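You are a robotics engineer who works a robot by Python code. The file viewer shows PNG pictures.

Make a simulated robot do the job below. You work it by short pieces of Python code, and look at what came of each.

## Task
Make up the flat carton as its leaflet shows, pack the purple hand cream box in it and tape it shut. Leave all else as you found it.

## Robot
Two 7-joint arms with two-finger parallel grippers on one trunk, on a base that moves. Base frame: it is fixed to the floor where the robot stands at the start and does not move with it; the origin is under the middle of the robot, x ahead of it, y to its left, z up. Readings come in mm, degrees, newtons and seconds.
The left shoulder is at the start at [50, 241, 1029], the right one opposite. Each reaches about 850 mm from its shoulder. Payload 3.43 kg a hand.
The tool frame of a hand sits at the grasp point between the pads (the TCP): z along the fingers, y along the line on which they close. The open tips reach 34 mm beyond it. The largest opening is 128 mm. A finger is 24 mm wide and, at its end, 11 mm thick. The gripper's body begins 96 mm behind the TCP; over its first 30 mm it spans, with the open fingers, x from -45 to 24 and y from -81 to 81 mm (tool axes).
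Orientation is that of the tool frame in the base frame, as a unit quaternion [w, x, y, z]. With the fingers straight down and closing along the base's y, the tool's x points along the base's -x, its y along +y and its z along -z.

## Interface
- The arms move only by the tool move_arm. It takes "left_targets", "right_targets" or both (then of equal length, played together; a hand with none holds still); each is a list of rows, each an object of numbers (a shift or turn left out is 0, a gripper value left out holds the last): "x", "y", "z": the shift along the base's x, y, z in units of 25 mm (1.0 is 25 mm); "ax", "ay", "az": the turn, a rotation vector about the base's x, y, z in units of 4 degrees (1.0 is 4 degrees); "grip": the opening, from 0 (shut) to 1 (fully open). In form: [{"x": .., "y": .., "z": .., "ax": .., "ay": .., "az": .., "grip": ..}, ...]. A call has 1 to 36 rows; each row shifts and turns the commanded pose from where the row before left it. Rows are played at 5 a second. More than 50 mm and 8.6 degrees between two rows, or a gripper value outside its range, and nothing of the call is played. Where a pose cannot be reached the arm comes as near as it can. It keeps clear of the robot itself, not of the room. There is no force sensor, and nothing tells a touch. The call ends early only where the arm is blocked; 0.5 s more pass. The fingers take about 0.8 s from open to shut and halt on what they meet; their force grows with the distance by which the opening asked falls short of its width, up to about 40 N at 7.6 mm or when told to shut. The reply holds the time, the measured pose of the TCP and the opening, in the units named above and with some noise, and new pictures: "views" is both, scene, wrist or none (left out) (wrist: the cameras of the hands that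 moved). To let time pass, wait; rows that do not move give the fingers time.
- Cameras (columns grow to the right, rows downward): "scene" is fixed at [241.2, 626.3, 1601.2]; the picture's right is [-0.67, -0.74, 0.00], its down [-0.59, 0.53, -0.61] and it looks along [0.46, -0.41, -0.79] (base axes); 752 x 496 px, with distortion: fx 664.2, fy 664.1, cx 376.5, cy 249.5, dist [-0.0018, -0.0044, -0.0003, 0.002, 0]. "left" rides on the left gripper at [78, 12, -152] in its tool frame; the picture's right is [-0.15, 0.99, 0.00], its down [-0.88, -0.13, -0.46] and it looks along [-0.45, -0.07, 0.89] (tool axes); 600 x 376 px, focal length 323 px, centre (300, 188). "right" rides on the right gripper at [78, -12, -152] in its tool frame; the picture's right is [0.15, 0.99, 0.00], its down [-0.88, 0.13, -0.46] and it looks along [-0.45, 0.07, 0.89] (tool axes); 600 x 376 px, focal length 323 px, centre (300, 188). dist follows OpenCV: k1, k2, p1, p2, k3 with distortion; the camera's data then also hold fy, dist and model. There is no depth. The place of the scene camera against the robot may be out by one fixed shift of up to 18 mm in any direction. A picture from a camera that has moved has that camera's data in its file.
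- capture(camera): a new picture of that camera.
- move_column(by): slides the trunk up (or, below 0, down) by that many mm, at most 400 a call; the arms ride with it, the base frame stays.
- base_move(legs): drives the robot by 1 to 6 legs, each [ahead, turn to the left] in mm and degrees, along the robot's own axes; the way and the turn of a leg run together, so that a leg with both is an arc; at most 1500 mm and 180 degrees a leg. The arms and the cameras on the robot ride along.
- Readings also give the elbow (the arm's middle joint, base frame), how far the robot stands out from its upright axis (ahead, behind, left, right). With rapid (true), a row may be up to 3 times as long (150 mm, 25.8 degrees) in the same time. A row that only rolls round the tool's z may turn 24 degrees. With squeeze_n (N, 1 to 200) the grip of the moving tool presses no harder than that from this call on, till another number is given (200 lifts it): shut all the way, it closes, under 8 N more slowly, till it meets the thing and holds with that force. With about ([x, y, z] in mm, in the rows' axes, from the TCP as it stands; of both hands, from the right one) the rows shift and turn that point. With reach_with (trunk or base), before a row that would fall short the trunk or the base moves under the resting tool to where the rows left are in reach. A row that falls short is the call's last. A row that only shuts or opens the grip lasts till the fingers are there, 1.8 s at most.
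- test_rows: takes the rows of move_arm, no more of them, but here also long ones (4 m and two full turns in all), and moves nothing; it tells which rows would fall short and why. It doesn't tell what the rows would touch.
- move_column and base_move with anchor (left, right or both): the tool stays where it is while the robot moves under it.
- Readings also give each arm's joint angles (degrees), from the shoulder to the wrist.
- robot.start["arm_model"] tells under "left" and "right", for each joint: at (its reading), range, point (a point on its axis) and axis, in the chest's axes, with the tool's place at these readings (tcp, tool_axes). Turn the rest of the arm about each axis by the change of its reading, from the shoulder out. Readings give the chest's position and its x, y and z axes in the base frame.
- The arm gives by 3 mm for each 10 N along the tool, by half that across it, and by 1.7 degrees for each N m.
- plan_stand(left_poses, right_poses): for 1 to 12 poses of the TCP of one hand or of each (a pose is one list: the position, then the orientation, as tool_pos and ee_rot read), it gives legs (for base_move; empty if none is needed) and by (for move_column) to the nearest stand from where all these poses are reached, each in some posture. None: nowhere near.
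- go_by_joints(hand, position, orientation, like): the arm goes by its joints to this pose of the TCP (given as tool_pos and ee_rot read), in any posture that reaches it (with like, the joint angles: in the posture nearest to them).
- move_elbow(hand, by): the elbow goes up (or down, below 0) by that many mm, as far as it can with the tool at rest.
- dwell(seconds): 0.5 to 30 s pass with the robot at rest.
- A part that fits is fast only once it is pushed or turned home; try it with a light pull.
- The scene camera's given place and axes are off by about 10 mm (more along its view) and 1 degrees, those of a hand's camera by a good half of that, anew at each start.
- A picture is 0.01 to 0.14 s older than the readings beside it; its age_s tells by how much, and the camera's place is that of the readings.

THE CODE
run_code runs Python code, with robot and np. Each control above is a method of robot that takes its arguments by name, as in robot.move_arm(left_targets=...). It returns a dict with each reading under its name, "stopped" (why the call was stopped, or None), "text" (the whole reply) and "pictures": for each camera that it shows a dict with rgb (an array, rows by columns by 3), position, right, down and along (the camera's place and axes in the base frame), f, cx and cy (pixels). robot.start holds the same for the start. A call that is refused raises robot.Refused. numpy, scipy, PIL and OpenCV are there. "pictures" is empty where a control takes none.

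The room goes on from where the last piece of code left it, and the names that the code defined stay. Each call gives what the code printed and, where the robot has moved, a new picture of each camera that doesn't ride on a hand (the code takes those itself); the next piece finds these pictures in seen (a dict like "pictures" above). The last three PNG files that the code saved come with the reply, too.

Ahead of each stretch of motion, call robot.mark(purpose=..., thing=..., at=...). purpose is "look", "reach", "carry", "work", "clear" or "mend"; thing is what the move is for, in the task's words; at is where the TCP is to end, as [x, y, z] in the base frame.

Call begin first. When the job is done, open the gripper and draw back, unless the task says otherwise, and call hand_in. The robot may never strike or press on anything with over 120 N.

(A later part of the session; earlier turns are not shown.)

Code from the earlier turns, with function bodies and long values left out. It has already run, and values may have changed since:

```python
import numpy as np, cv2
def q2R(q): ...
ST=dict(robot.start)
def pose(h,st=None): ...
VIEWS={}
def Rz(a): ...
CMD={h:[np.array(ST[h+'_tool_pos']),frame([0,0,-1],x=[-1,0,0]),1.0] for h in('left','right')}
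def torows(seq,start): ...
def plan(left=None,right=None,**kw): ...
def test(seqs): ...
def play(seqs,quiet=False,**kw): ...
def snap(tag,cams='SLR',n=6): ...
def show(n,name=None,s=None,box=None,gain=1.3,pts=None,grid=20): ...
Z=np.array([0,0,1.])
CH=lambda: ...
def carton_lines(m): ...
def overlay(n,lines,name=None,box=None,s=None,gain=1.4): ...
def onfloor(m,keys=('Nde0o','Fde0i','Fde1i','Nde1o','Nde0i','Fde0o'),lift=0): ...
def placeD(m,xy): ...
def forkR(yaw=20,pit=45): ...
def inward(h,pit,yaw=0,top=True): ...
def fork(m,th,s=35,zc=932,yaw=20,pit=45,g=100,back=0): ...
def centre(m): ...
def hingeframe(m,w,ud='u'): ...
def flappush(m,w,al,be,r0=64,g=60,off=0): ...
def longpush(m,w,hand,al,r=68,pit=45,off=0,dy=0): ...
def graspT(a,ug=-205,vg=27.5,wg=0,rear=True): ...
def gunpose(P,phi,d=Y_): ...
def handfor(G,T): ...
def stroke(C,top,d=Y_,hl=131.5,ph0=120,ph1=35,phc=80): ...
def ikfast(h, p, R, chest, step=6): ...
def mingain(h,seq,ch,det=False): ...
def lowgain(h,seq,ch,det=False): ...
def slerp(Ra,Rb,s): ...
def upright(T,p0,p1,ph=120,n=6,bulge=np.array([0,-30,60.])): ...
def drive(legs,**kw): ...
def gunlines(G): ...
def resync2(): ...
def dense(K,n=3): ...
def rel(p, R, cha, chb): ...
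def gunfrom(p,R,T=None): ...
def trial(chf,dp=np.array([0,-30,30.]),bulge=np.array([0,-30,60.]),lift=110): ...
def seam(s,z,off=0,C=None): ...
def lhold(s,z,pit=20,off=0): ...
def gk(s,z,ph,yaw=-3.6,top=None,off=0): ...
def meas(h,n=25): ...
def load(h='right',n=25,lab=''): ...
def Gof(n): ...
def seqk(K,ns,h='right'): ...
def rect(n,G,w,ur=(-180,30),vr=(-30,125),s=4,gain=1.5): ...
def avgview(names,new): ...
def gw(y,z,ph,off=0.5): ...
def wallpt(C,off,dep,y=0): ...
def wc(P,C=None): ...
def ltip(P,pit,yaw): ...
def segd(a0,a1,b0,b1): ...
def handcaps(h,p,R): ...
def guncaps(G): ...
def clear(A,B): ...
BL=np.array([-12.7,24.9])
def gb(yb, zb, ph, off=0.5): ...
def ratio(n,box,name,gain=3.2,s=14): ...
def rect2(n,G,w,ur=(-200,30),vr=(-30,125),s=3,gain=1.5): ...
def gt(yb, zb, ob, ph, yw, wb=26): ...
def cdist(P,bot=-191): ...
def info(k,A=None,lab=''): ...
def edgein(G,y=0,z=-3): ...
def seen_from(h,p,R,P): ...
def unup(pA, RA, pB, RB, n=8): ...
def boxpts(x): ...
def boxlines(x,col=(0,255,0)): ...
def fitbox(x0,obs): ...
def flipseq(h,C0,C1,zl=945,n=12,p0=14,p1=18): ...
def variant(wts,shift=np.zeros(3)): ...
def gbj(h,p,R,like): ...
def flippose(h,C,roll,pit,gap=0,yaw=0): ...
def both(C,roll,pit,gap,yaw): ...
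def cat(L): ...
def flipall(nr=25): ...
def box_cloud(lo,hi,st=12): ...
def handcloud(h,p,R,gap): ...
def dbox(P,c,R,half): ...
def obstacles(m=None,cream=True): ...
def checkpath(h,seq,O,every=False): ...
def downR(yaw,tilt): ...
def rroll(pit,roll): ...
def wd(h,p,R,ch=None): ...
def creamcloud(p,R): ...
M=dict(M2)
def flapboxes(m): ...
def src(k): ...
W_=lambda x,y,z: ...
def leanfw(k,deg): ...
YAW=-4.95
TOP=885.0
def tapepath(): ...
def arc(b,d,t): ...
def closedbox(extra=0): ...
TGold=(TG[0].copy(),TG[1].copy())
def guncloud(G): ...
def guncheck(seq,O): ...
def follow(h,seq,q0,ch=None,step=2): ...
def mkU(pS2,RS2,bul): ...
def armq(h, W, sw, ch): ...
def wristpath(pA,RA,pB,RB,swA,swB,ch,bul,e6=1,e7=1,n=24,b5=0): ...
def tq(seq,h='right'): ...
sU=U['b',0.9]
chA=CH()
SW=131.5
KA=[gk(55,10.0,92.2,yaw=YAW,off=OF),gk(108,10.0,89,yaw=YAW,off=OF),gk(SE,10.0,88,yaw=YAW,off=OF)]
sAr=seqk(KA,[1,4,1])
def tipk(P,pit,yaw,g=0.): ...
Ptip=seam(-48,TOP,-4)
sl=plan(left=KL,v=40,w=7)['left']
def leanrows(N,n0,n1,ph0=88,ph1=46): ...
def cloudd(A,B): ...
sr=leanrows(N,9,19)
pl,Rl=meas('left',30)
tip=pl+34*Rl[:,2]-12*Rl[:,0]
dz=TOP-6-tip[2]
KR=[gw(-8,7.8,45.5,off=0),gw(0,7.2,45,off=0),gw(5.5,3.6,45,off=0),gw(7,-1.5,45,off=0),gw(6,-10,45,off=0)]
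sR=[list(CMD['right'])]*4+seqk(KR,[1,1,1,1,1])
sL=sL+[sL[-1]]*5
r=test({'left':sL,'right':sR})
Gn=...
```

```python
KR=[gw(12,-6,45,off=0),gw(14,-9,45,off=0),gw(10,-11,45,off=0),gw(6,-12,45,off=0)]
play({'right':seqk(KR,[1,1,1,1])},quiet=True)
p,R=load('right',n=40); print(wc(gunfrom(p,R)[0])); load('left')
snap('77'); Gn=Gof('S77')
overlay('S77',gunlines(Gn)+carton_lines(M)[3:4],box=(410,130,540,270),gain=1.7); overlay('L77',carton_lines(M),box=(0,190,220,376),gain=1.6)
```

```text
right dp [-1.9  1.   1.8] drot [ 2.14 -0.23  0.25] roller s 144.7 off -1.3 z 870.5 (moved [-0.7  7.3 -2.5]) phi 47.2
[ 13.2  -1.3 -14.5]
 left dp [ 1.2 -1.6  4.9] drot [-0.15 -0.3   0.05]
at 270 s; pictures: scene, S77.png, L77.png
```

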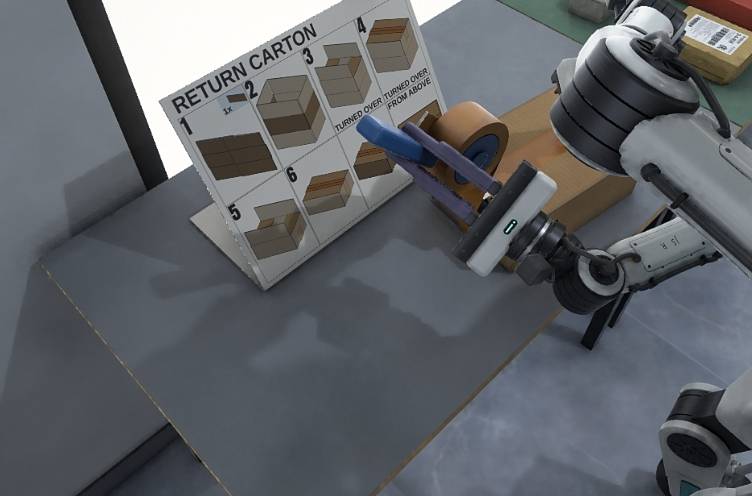

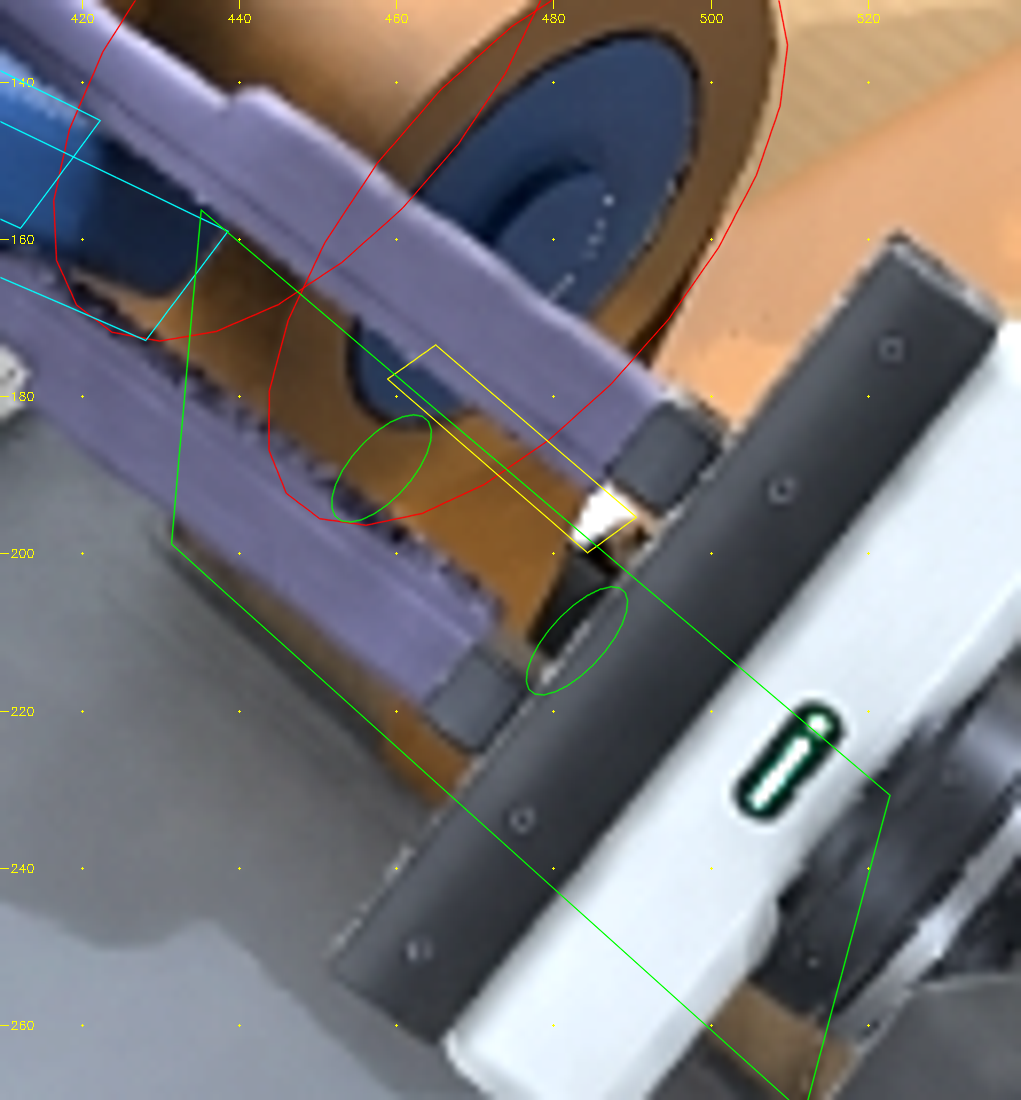

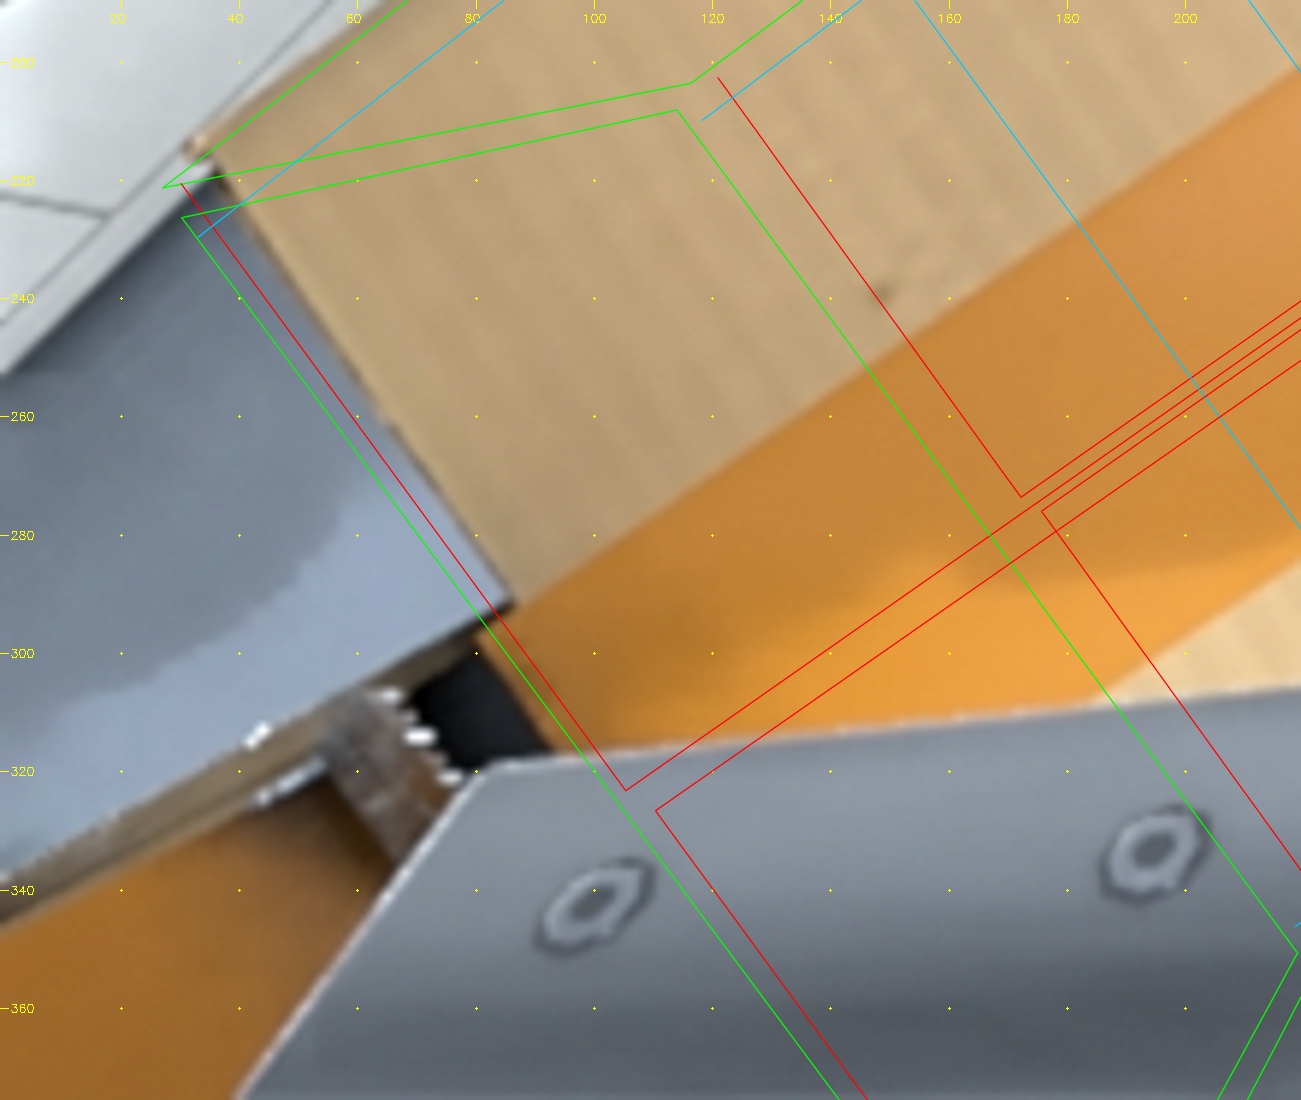

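```python
Co=np.array([595.75,-62.68,970.48]); dSo=Rz(-1.45)@np.array([0,1.,0])
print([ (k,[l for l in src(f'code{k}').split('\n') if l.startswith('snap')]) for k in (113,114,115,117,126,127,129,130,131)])
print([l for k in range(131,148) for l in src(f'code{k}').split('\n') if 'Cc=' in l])
for n in range(37,50):
    v=f'S{n}'
    if v in VIEWS:
        st=VIEWS[v]['st']; G=gunfrom(np.array(st['right_tool_pos']),q2R(st['right_ee_rot']),TGold); b=G[0]+G[1]@[-12.7,24.9,0]
        print(v,'roller',round((G[0]-Co)@dSo-131.3,1),round(G[0][2]-972.2,1),'blade',round((b-Co)@dSo-131.3,1),round(b[2]-972.2,1),'phi',round(np.degrees(np.arctan2(-G[1][2,0],-G[1][:,0]@dSo)),1))
print(BL)
```

```text
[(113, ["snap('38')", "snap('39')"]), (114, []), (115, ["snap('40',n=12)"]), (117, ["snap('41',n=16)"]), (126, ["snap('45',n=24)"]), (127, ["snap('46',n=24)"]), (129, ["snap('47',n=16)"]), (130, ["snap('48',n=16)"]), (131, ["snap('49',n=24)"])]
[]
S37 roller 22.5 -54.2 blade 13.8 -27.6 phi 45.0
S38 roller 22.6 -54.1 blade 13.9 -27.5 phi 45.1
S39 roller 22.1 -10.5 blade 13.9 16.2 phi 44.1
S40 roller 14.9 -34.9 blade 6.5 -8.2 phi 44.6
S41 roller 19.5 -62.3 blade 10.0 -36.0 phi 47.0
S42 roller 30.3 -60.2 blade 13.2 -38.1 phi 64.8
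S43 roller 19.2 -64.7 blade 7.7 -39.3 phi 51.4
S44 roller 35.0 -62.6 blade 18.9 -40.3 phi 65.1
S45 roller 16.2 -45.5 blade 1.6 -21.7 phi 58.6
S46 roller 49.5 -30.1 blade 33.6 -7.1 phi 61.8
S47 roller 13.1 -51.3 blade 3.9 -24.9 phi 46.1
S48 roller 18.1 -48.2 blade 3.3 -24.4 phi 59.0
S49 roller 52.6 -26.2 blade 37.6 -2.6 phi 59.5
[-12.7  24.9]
at 270 s; pictures: none, as the robot has not moved
```

```python
KR=[gw(6,-17,45,off=0.5),gw(6,-44,45,off=0.5),gw(5.7,-49.5,45,off=0.5)]
sr=seqk(KR,[1,3,1]); print(tq(sr))
play({'right':sr},quiet=True)
p,R=load('right',n=40); print(wc(gunfrom(p,R)[0])); load('left')
snap('78',n=16); Gn=Gof('S78')
ratio('S78',(440,165,510,245),'a.png',gain=2.0,s=10); ratio('S47',(500,130,570,210),'b.png',gain=2.0,s=10); overlay('L78',carton_lines(M),box=(0,190,220,376),gain=1.6)
```

```text
every row is in reach
 right dp [-0.6  2.5  0.6] drot [ 1.76 -0.16  0.33] roller s 144.9 off 0.4 z 832.6 (moved [ 0.5  7.7 -2.9]) phi 46.8
[ 13.4   0.4 -52.4]
 left dp [ 1.2 -1.7  4.8] drot [-0.12 -0.24  0.04]
at 272 s; pictures: scene, a.png, b.png, L78.png
```

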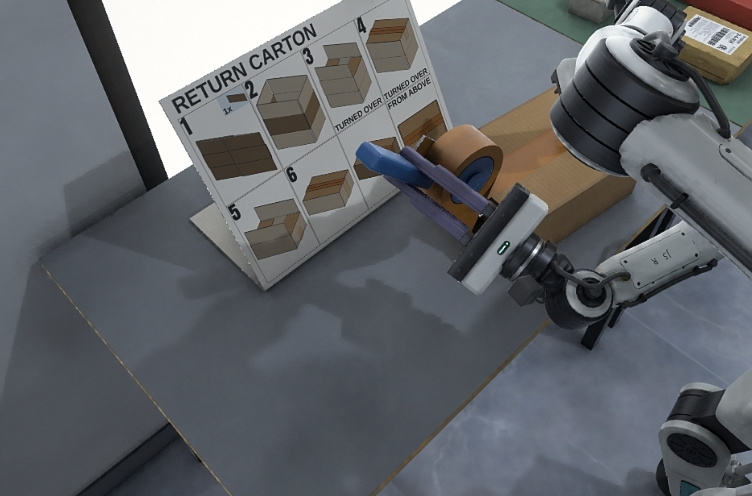

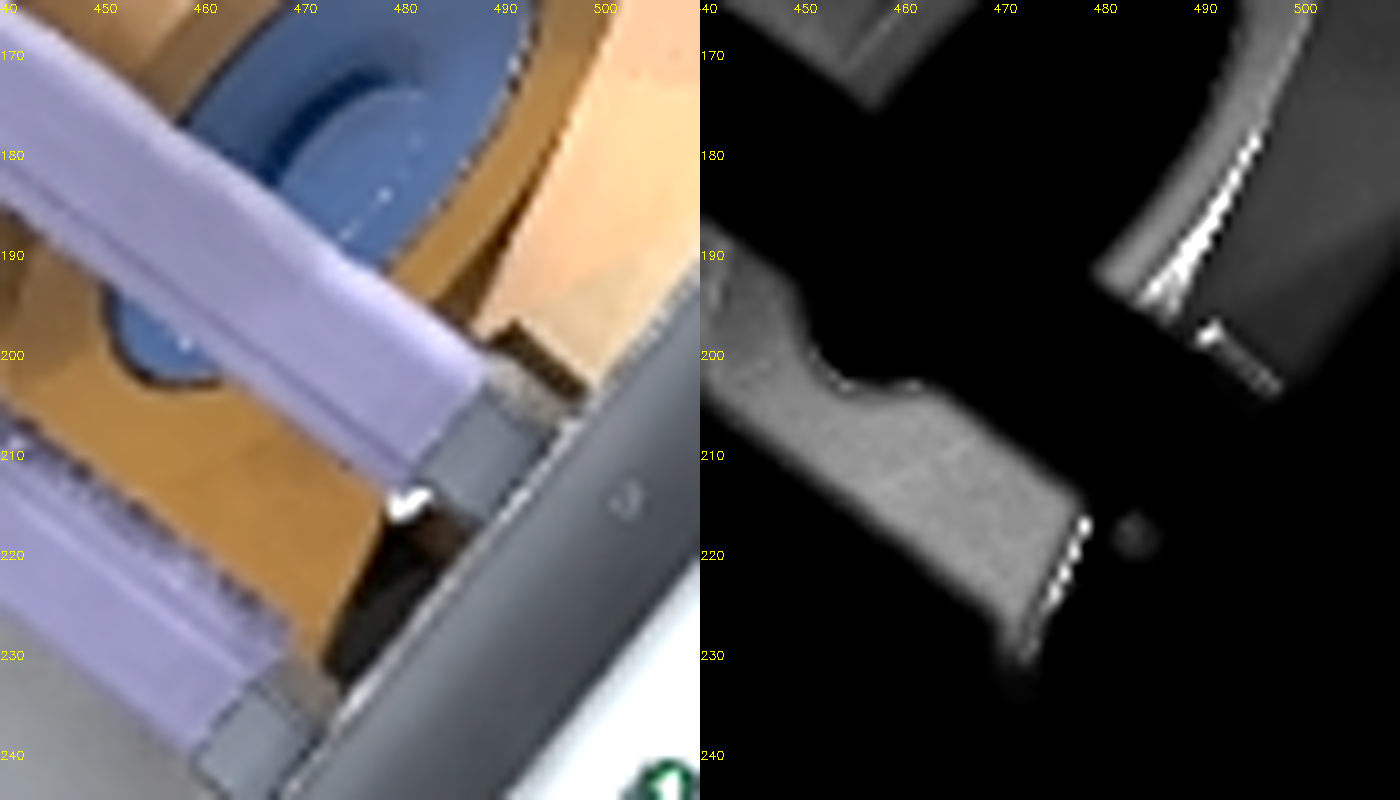

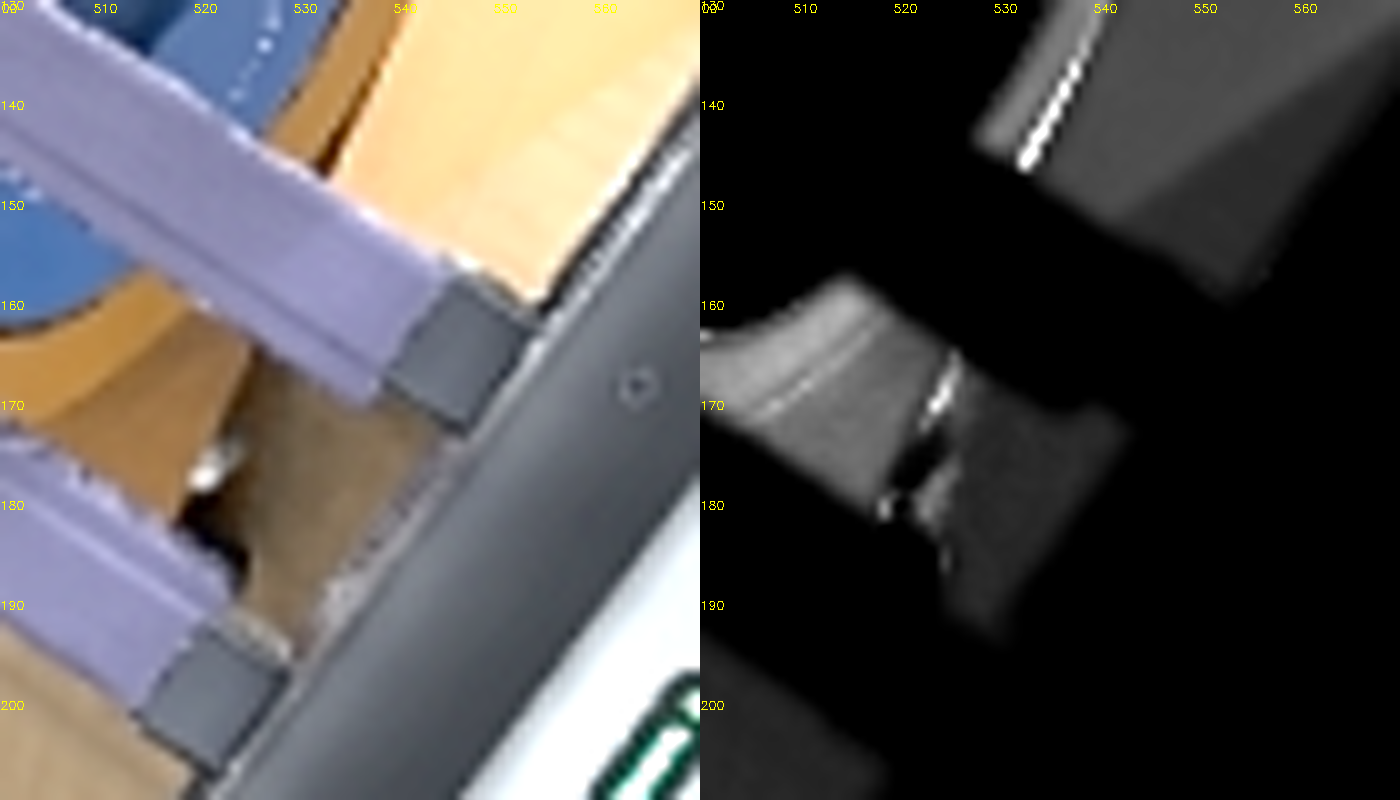

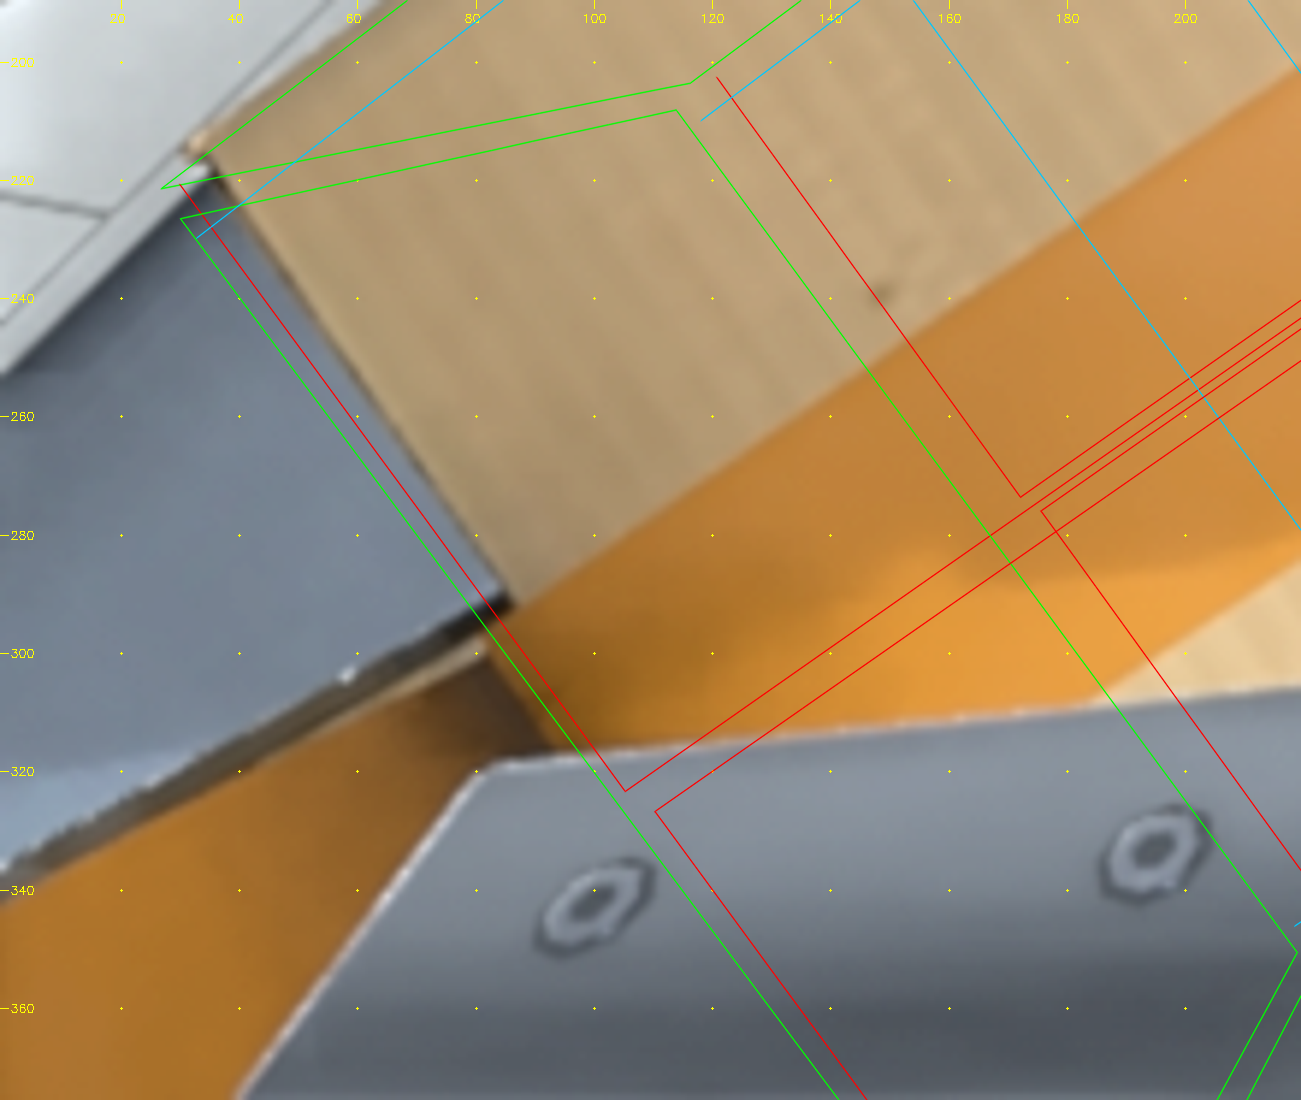

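```python
KR=[gw(9.5,-49.5,51),gb(-2.5,-24,58),gb(-4.5,-23.5,58.5)]
sr=seqk(KR,[1,2,1]); print(tq(sr))
pl,Rl=pose('left'); A=handcloud('left',pl,Rl,0)
print([round(cloudd(A,{**handcloud('right',k[0],k[1],22),**guncloud(gunfrom(k[0],k[1]))})[0]) for k in sr])
robot.mark(purpose='work',thing='tape gun blade, cut the tape',at=[float(v) for v in KR[-1][0]])
play({'right':sr},quiet=True)
p,R=load('right',n=40); G=gunfrom(p,R); print('roller',wc(G[0]),'blade',wc(G[0]+G[1]@[-12.7,24.9,0])); load('left')
snap('79',n=16)
ratio('S79',(440,165,510,245),'a.png',gain=2.0,s=10)
```

```text
every row is in reach
[55, 49, 43, 40]
 right dp [-1.1  0.3  0.8] drot [2.03 0.09 0.06] roller s 148.5 off -1.5 z 835.9 (moved [-1.3  7.1 -1.8]) phi 60.5
roller [ 17.   -1.5 -49.1] blade [  1.6  -1.3 -25.8]
 left dp [ 1.2 -2.1  4.8] drot [-0.19 -0.29  0.03]
at 273 s; pictures: scene, a.png
```

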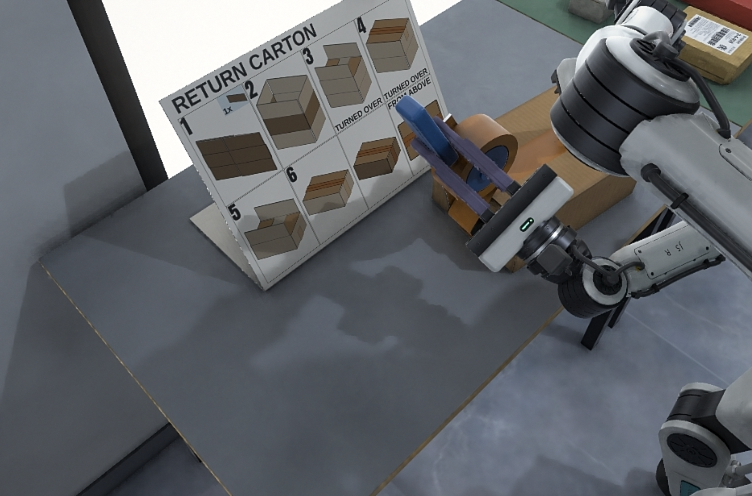

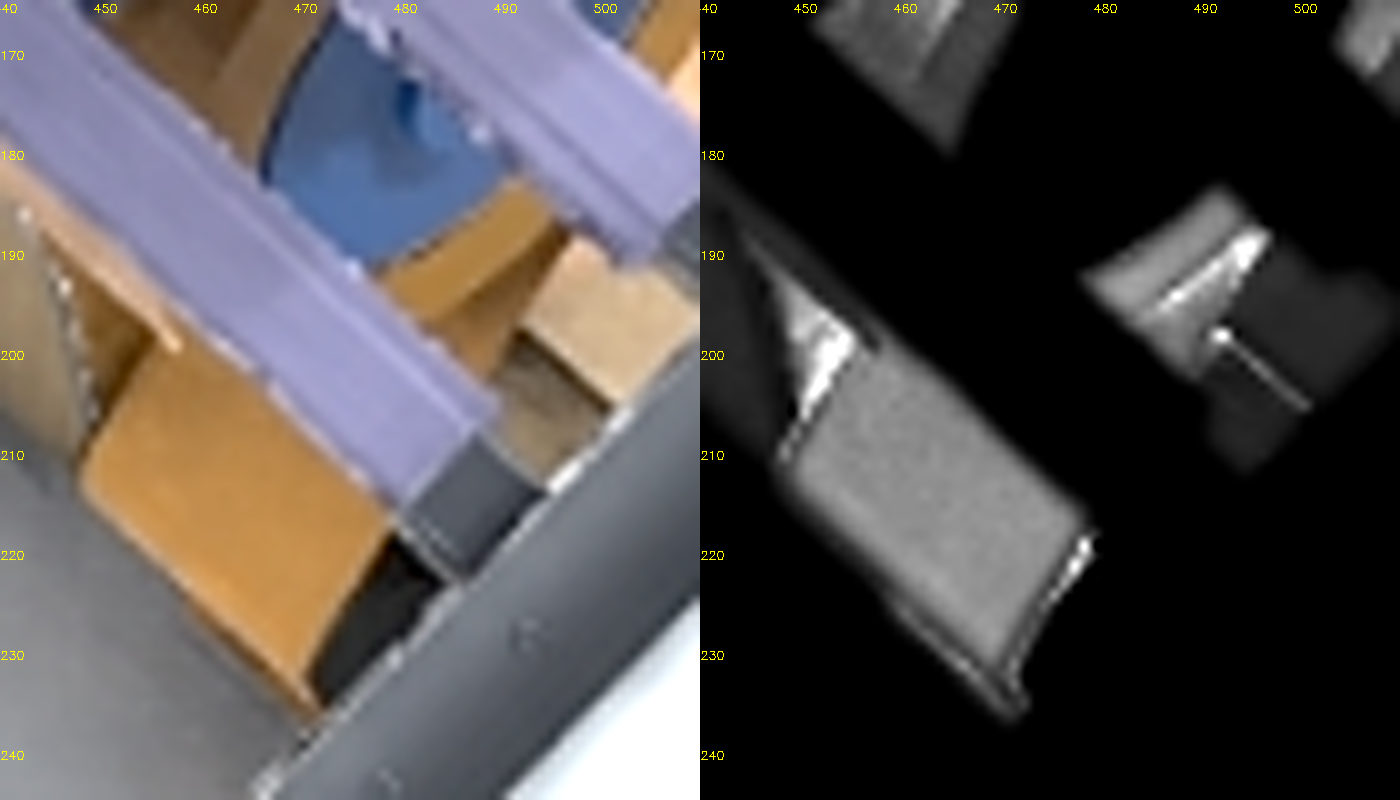

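```python
KR=[gb(6,-22,58.5),gb(34,-5,60)]
sr=seqk(KR,[1,2]); print(tq(sr))
robot.mark(purpose='clear',thing='tape gun',at=[float(v) for v in KR[-1][0]])
play({'right':sr},quiet=True)
p,R=load('right',n=30)
snap('80',n=16)
ratio('S80',(425,165,505,250),'a.png',gain=2.0,s=10); show('L80',box=(0,190,220,376),gain=1.6,name='b.png'); show('L49',box=(0,190,220,376),gain=1.6,name='c.png')
```

```text
every row is in reach
 right dp [-0.3  0.4 -2.1] drot [-0.07  0.12  0.03] roller s 180.8 off -0.2 z 854.5 (moved [-0.7  0.2 -2. ]) phi 59.9
at 274 s; pictures: scene, a.png, b.png, c.png
```

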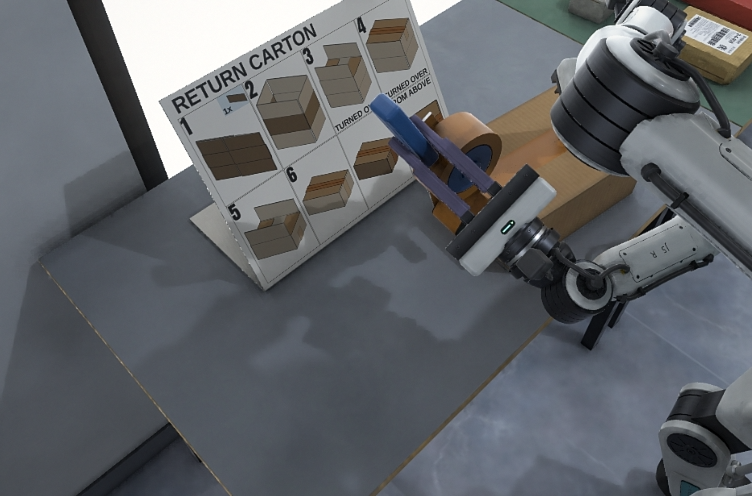

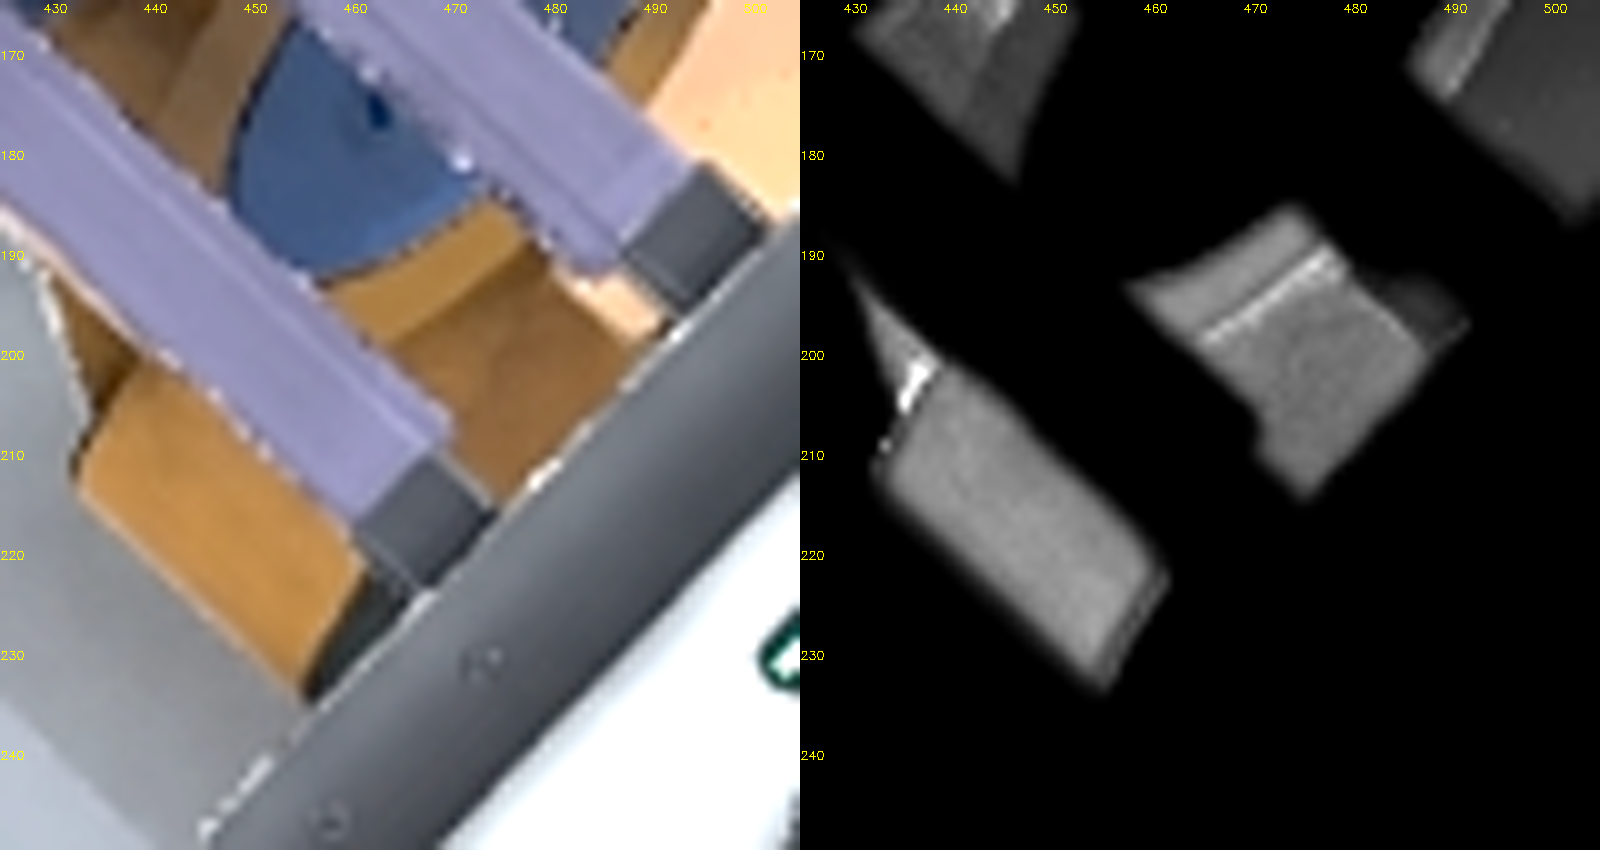

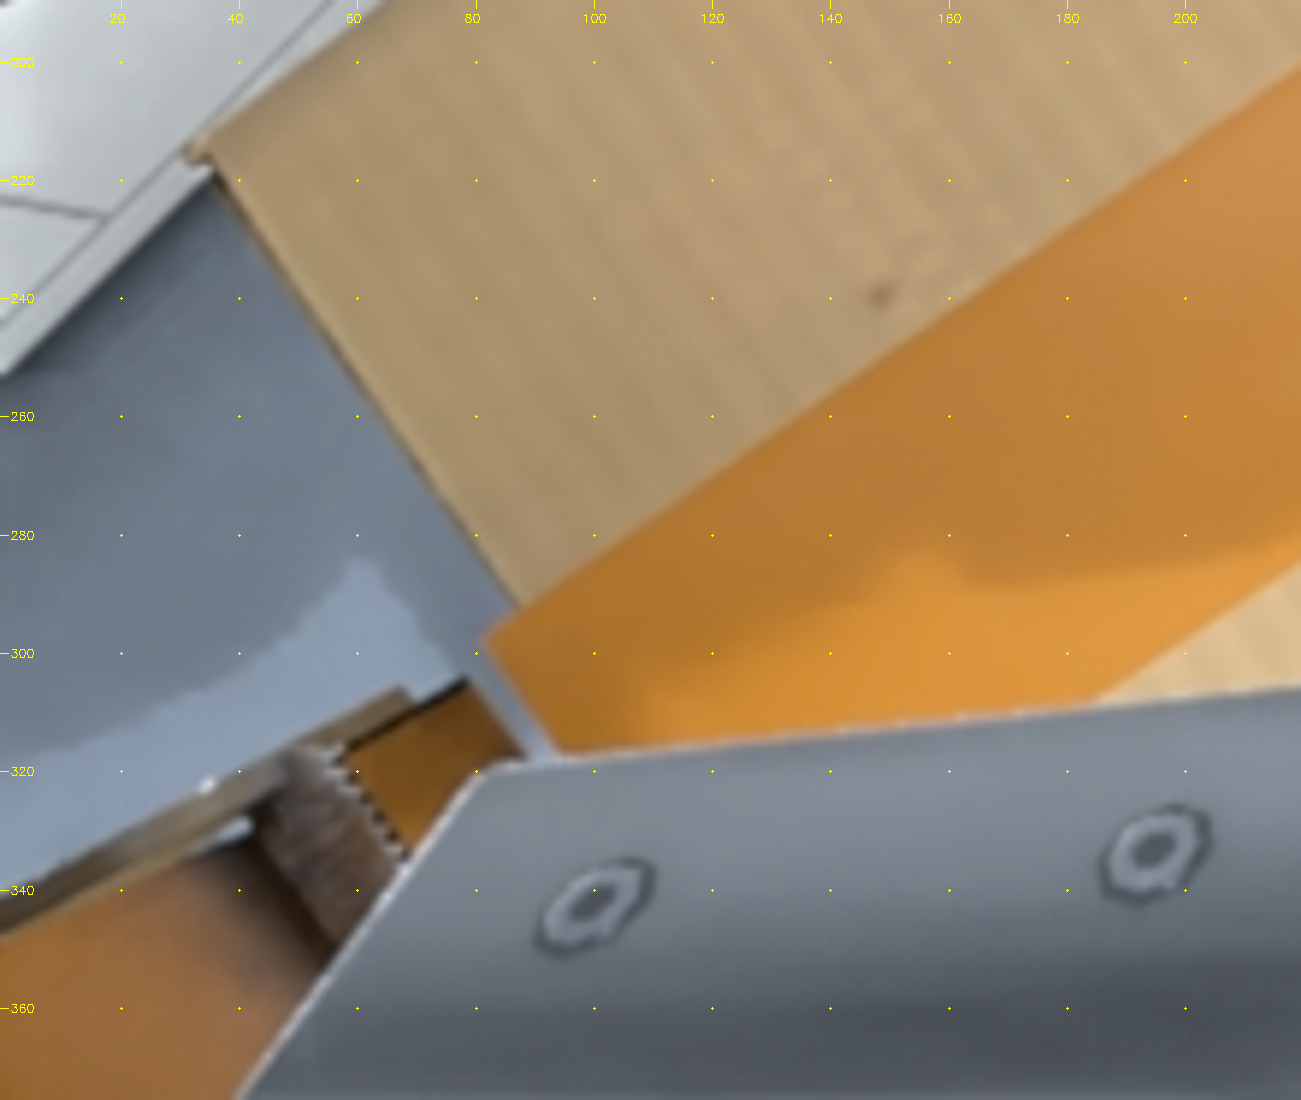

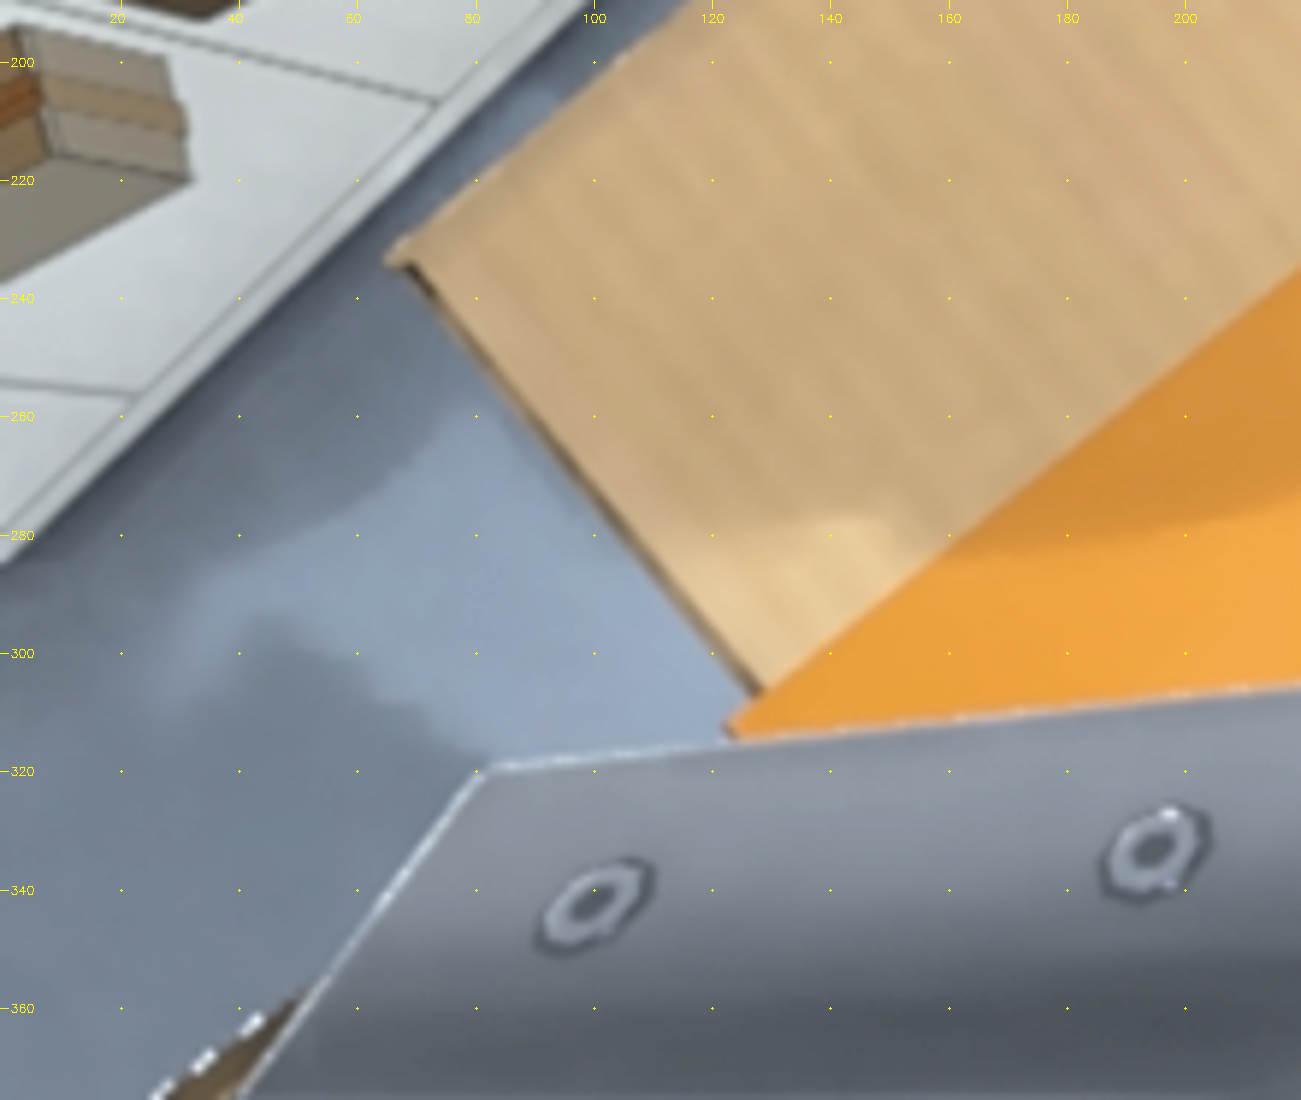

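```python
HOLDGUN=False
chN=CH(); pRide,RRide=rel(sU[-1][0],sU[-1][1],chA,chN); print(pRide)
pl,Rl,_=CMD['left']
KL=[(pl+[-1,1,22],Rl,0.),tipk((598,-62,1000),66,58),tipk((560,30,1130),58,52),tipk((535,165,1165),48,45,0.2),tipk((500,290,1150),42,50,0.6),tipk((485,345,1090),40,60,0.8)]
sl=plan(left=KL,v=42,w=7)['left']; print(len(sl))
KR=[gw(48,20,62),gk(105,30,76,yaw=YAW),gk(20,34,92,yaw=YAW,off=5),gk(-100,45,108,yaw=YAW+3,off=40),(pRide,RRide,None)]
sr0=plan(right=KR,v=38,w=6)['right']; print(len(sr0))
for n0 in (8,10,12):
    N=max(len(sl),n0+len(sr0)); sr=[list(CMD['right'])]*n0+sr0; sr+=[sr[-1]]*(N-len(sr)); sl2=sl+[sl[-1]]*(N-len(sl))
    D=[cloudd(handcloud('left',a[0],a[1],a[2]*128),{**handcloud('right',b[0],b[1],22),**guncloud(gunfrom(b[0],b[1]))}) for a,b in zip(sl2,sr)]
    print(n0,N,[round(d[0]) for d in D])
O=obstacles(cream=False); O['carton']=closedbox(0); O.pop('gun'); guncheck(sr0,O); checkpath('right',sr0,O); checkpath('left',sl[2:],O)
```

```text
[ 692.29 -376.25 1102.06]
18
19
8 27 [69, 76, 88, 98, 103, 114, 132, 123, 96, 58, 41, 56, 55, 104, 159, 200, 238, 276, 313, 349, 384, 417, 451, 485, 520, 546, 558]
10 29 [69, 76, 88, 98, 103, 114, 132, 123, 106, 94, 77, 58, 44, 35, 85, 144, 175, 209, 241, 276, 313, 349, 384, 417, 451, 485, 520, 546, 558]
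12 31 [69, 76, 88, 98, 103, 114, 132, 123, 106, 94, 93, 97, 82, 34, 25, 56, 116, 147, 177, 209, 241, 276, 313, 349, 384, 417, 451, 485, 520, 546, 558]
gun {'leaf': (126.6, 'roller', 0), 'table': (79.4, 'roller', 0), 'parcels': (119.4, 'roll', 18), 'carton': (17.7, 'roller', 5)}
right {'leaf': (np.float64(226.1), 'fing', 0), 'table': (np.float64(145.8), 'wr', 0), 'parcels': (np.float64(111.9), 'body', 18), 'carton': (np.float64(107.2), 'wr', 0)}
left {'leaf': (np.float64(225.3), 'fing', 0), 'table': (np.float64(180.7), 'fing', 0), 'parcels': (np.float64(384.1), 'fing', 0), 'carton': (np.float64(76.7), 'fing', 0)}
at 274 s; pictures: none, as the robot has not moved
```

```python
KL=[(pl+[-1,1,22],Rl,0.),tipk((598,-62,1005),66,58),tipk((560,25,1145),58,52),tipk((535,165,1180),48,45,0.2),tipk((500,290,1160),42,50,0.6),tipk((485,345,1095),40,60,0.8)]
sl=plan(left=KL,v=43,w=7)['left']
n0=8; N=max(len(sl),n0+len(sr0)); sr=[list(CMD['right'])]*n0+sr0; sr+=[sr[-1]]*(N-len(sr)); sl2=sl+[sl[-1]]*(N-len(sl))
print([round(cloudd(handcloud('left',a[0],a[1],a[2]*128),{**handcloud('right',b[0],b[1],22),**guncloud(gunfrom(b[0],b[1]))})[0]) for a,b in zip(sl2,sr)])
r=test({'left':sl2,'right':sr})
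if 'every row is in reach' in r['text']:
    robot.mark(purpose='carry',thing='tape gun',at=[float(v) for v in pRide])
    play({'left':sl2,'right':sr})
    snap('81',n=12)
    show('S81',box=(410,60,670,290),gain=1.5,name='a.png'); show('L81',gain=1.2,name='b.png')
```

```text
[69, 76, 89, 101, 109, 124, 143, 136, 109, 71, 56, 61, 62, 108, 165, 203, 240, 277, 313, 350, 385, 418, 451, 486, 521, 546, 559]
TEST 27 rows: every row is in reach
left pos [ 469.5  353.1 1124.8] err [ 0.38 -1.07 -1.25] rot err [-0.17  0.15 -0.29] gap 102.6 q [107.0, 97.3, -88.8, 127.7, -71.8, 56.5, -10.7] elb [36.3, 527.1, 1196.7]
right pos [ 692.2 -375.9 1101.8] err [-0.09  0.35 -0.26] rot err [-0.31  0.13 -0.2 ] gap 21.8 q [-12.9, 69.3, -13.4, 119.2, -65.0, -62.0, -30.0] elb [252.9, -531.2, 1082.4]
t 281.3 chest [111.3, -18.2, 1199.2] base [106.9, -18.7, 11.0]
at 281 s; pictures: scene, a.png, b.png
```

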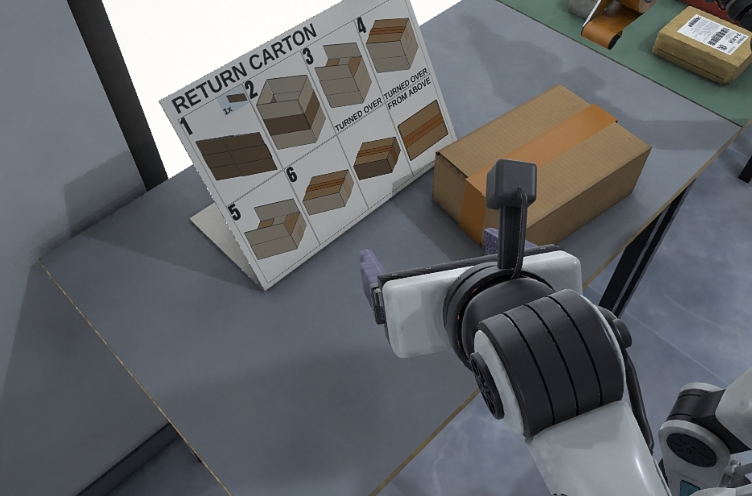

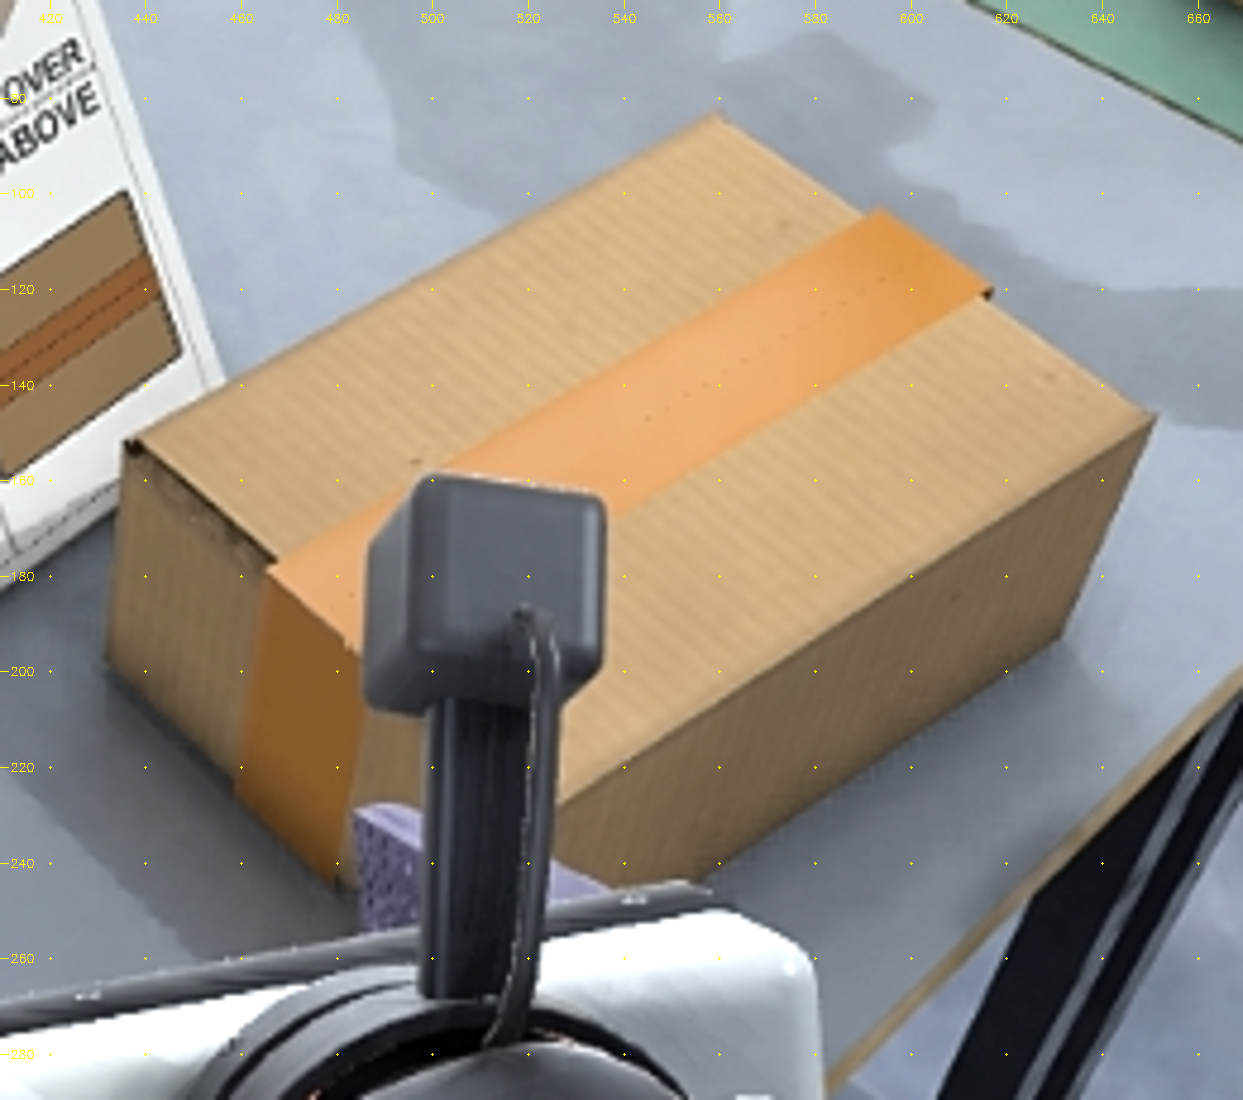

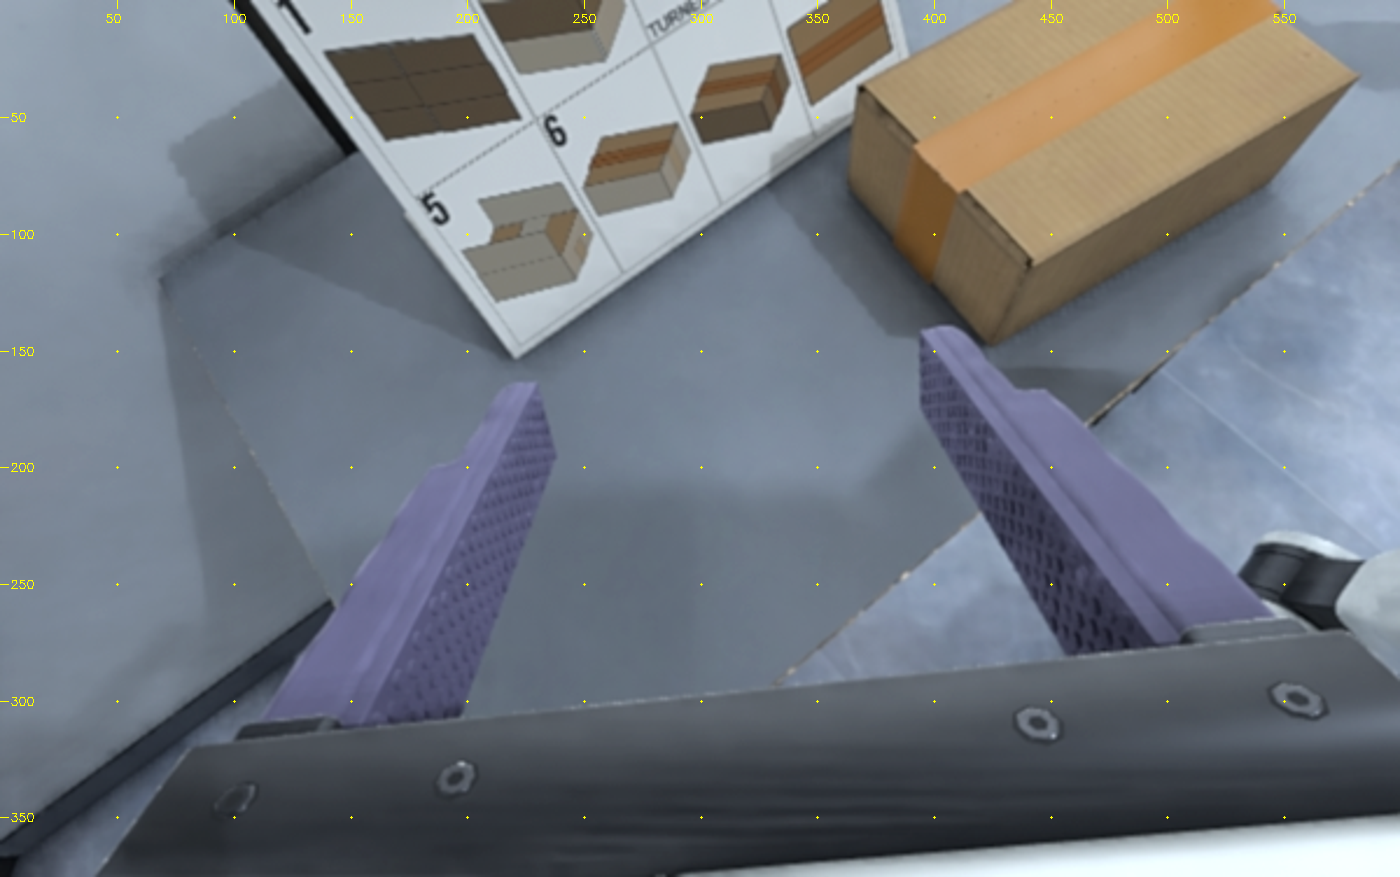

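```python
chN=CH(); chN2=chN.copy(); chN2[2]=chA[2]
back=[[*rel(s[0],s[1],chA,chN2),0.] for s in sU[::-1][1:]]
print(len(back),np.round(rel(sU[-1][0],sU[-1][1],chA,chN2)[0]-CMD['right'][0],1)); print(robot.test_rows(right_targets=torows(back,CMD['right']))['text'])
b1=np.array(ST['robot x, y, heading']); e=arc(b1,168,-16); print(e)
rideL=[(*rel(*CMD['left'][:2],chN,arc(b1,168*u,-16*u)),0.8) for u in np.linspace(0,1,6)]; checkpath('left',rideL,O); print(rideL[-1][0])
rideR=[rel(*CMD['right'][:2],chN,arc(b1,168*u,-16*u)) for u in np.linspace(0,1,6)]; guncheck(rideR,O)
```

```text
35 [ 1.7 -0.4  4.8]
every row is in reach
[ 274.13   -9.94 1200.     -5.  ]
left {'leaf': (np.float64(144.7), 'fing', 5), 'table': (np.float64(314.8), 'fing', 5), 'parcels': (np.float64(692.7), 'fing', 5), 'carton': (np.float64(237.2), 'fing', 5)}
[ 720.73  249.38 1126.85]
gun {'leaf': (236.7, 'roller', 0), 'table': (153.0, 'roller', 0), 'parcels': (72.9, 'roll', 5), 'carton': (78.0, 'roller', 0)}
at 281 s; pictures: scene
```

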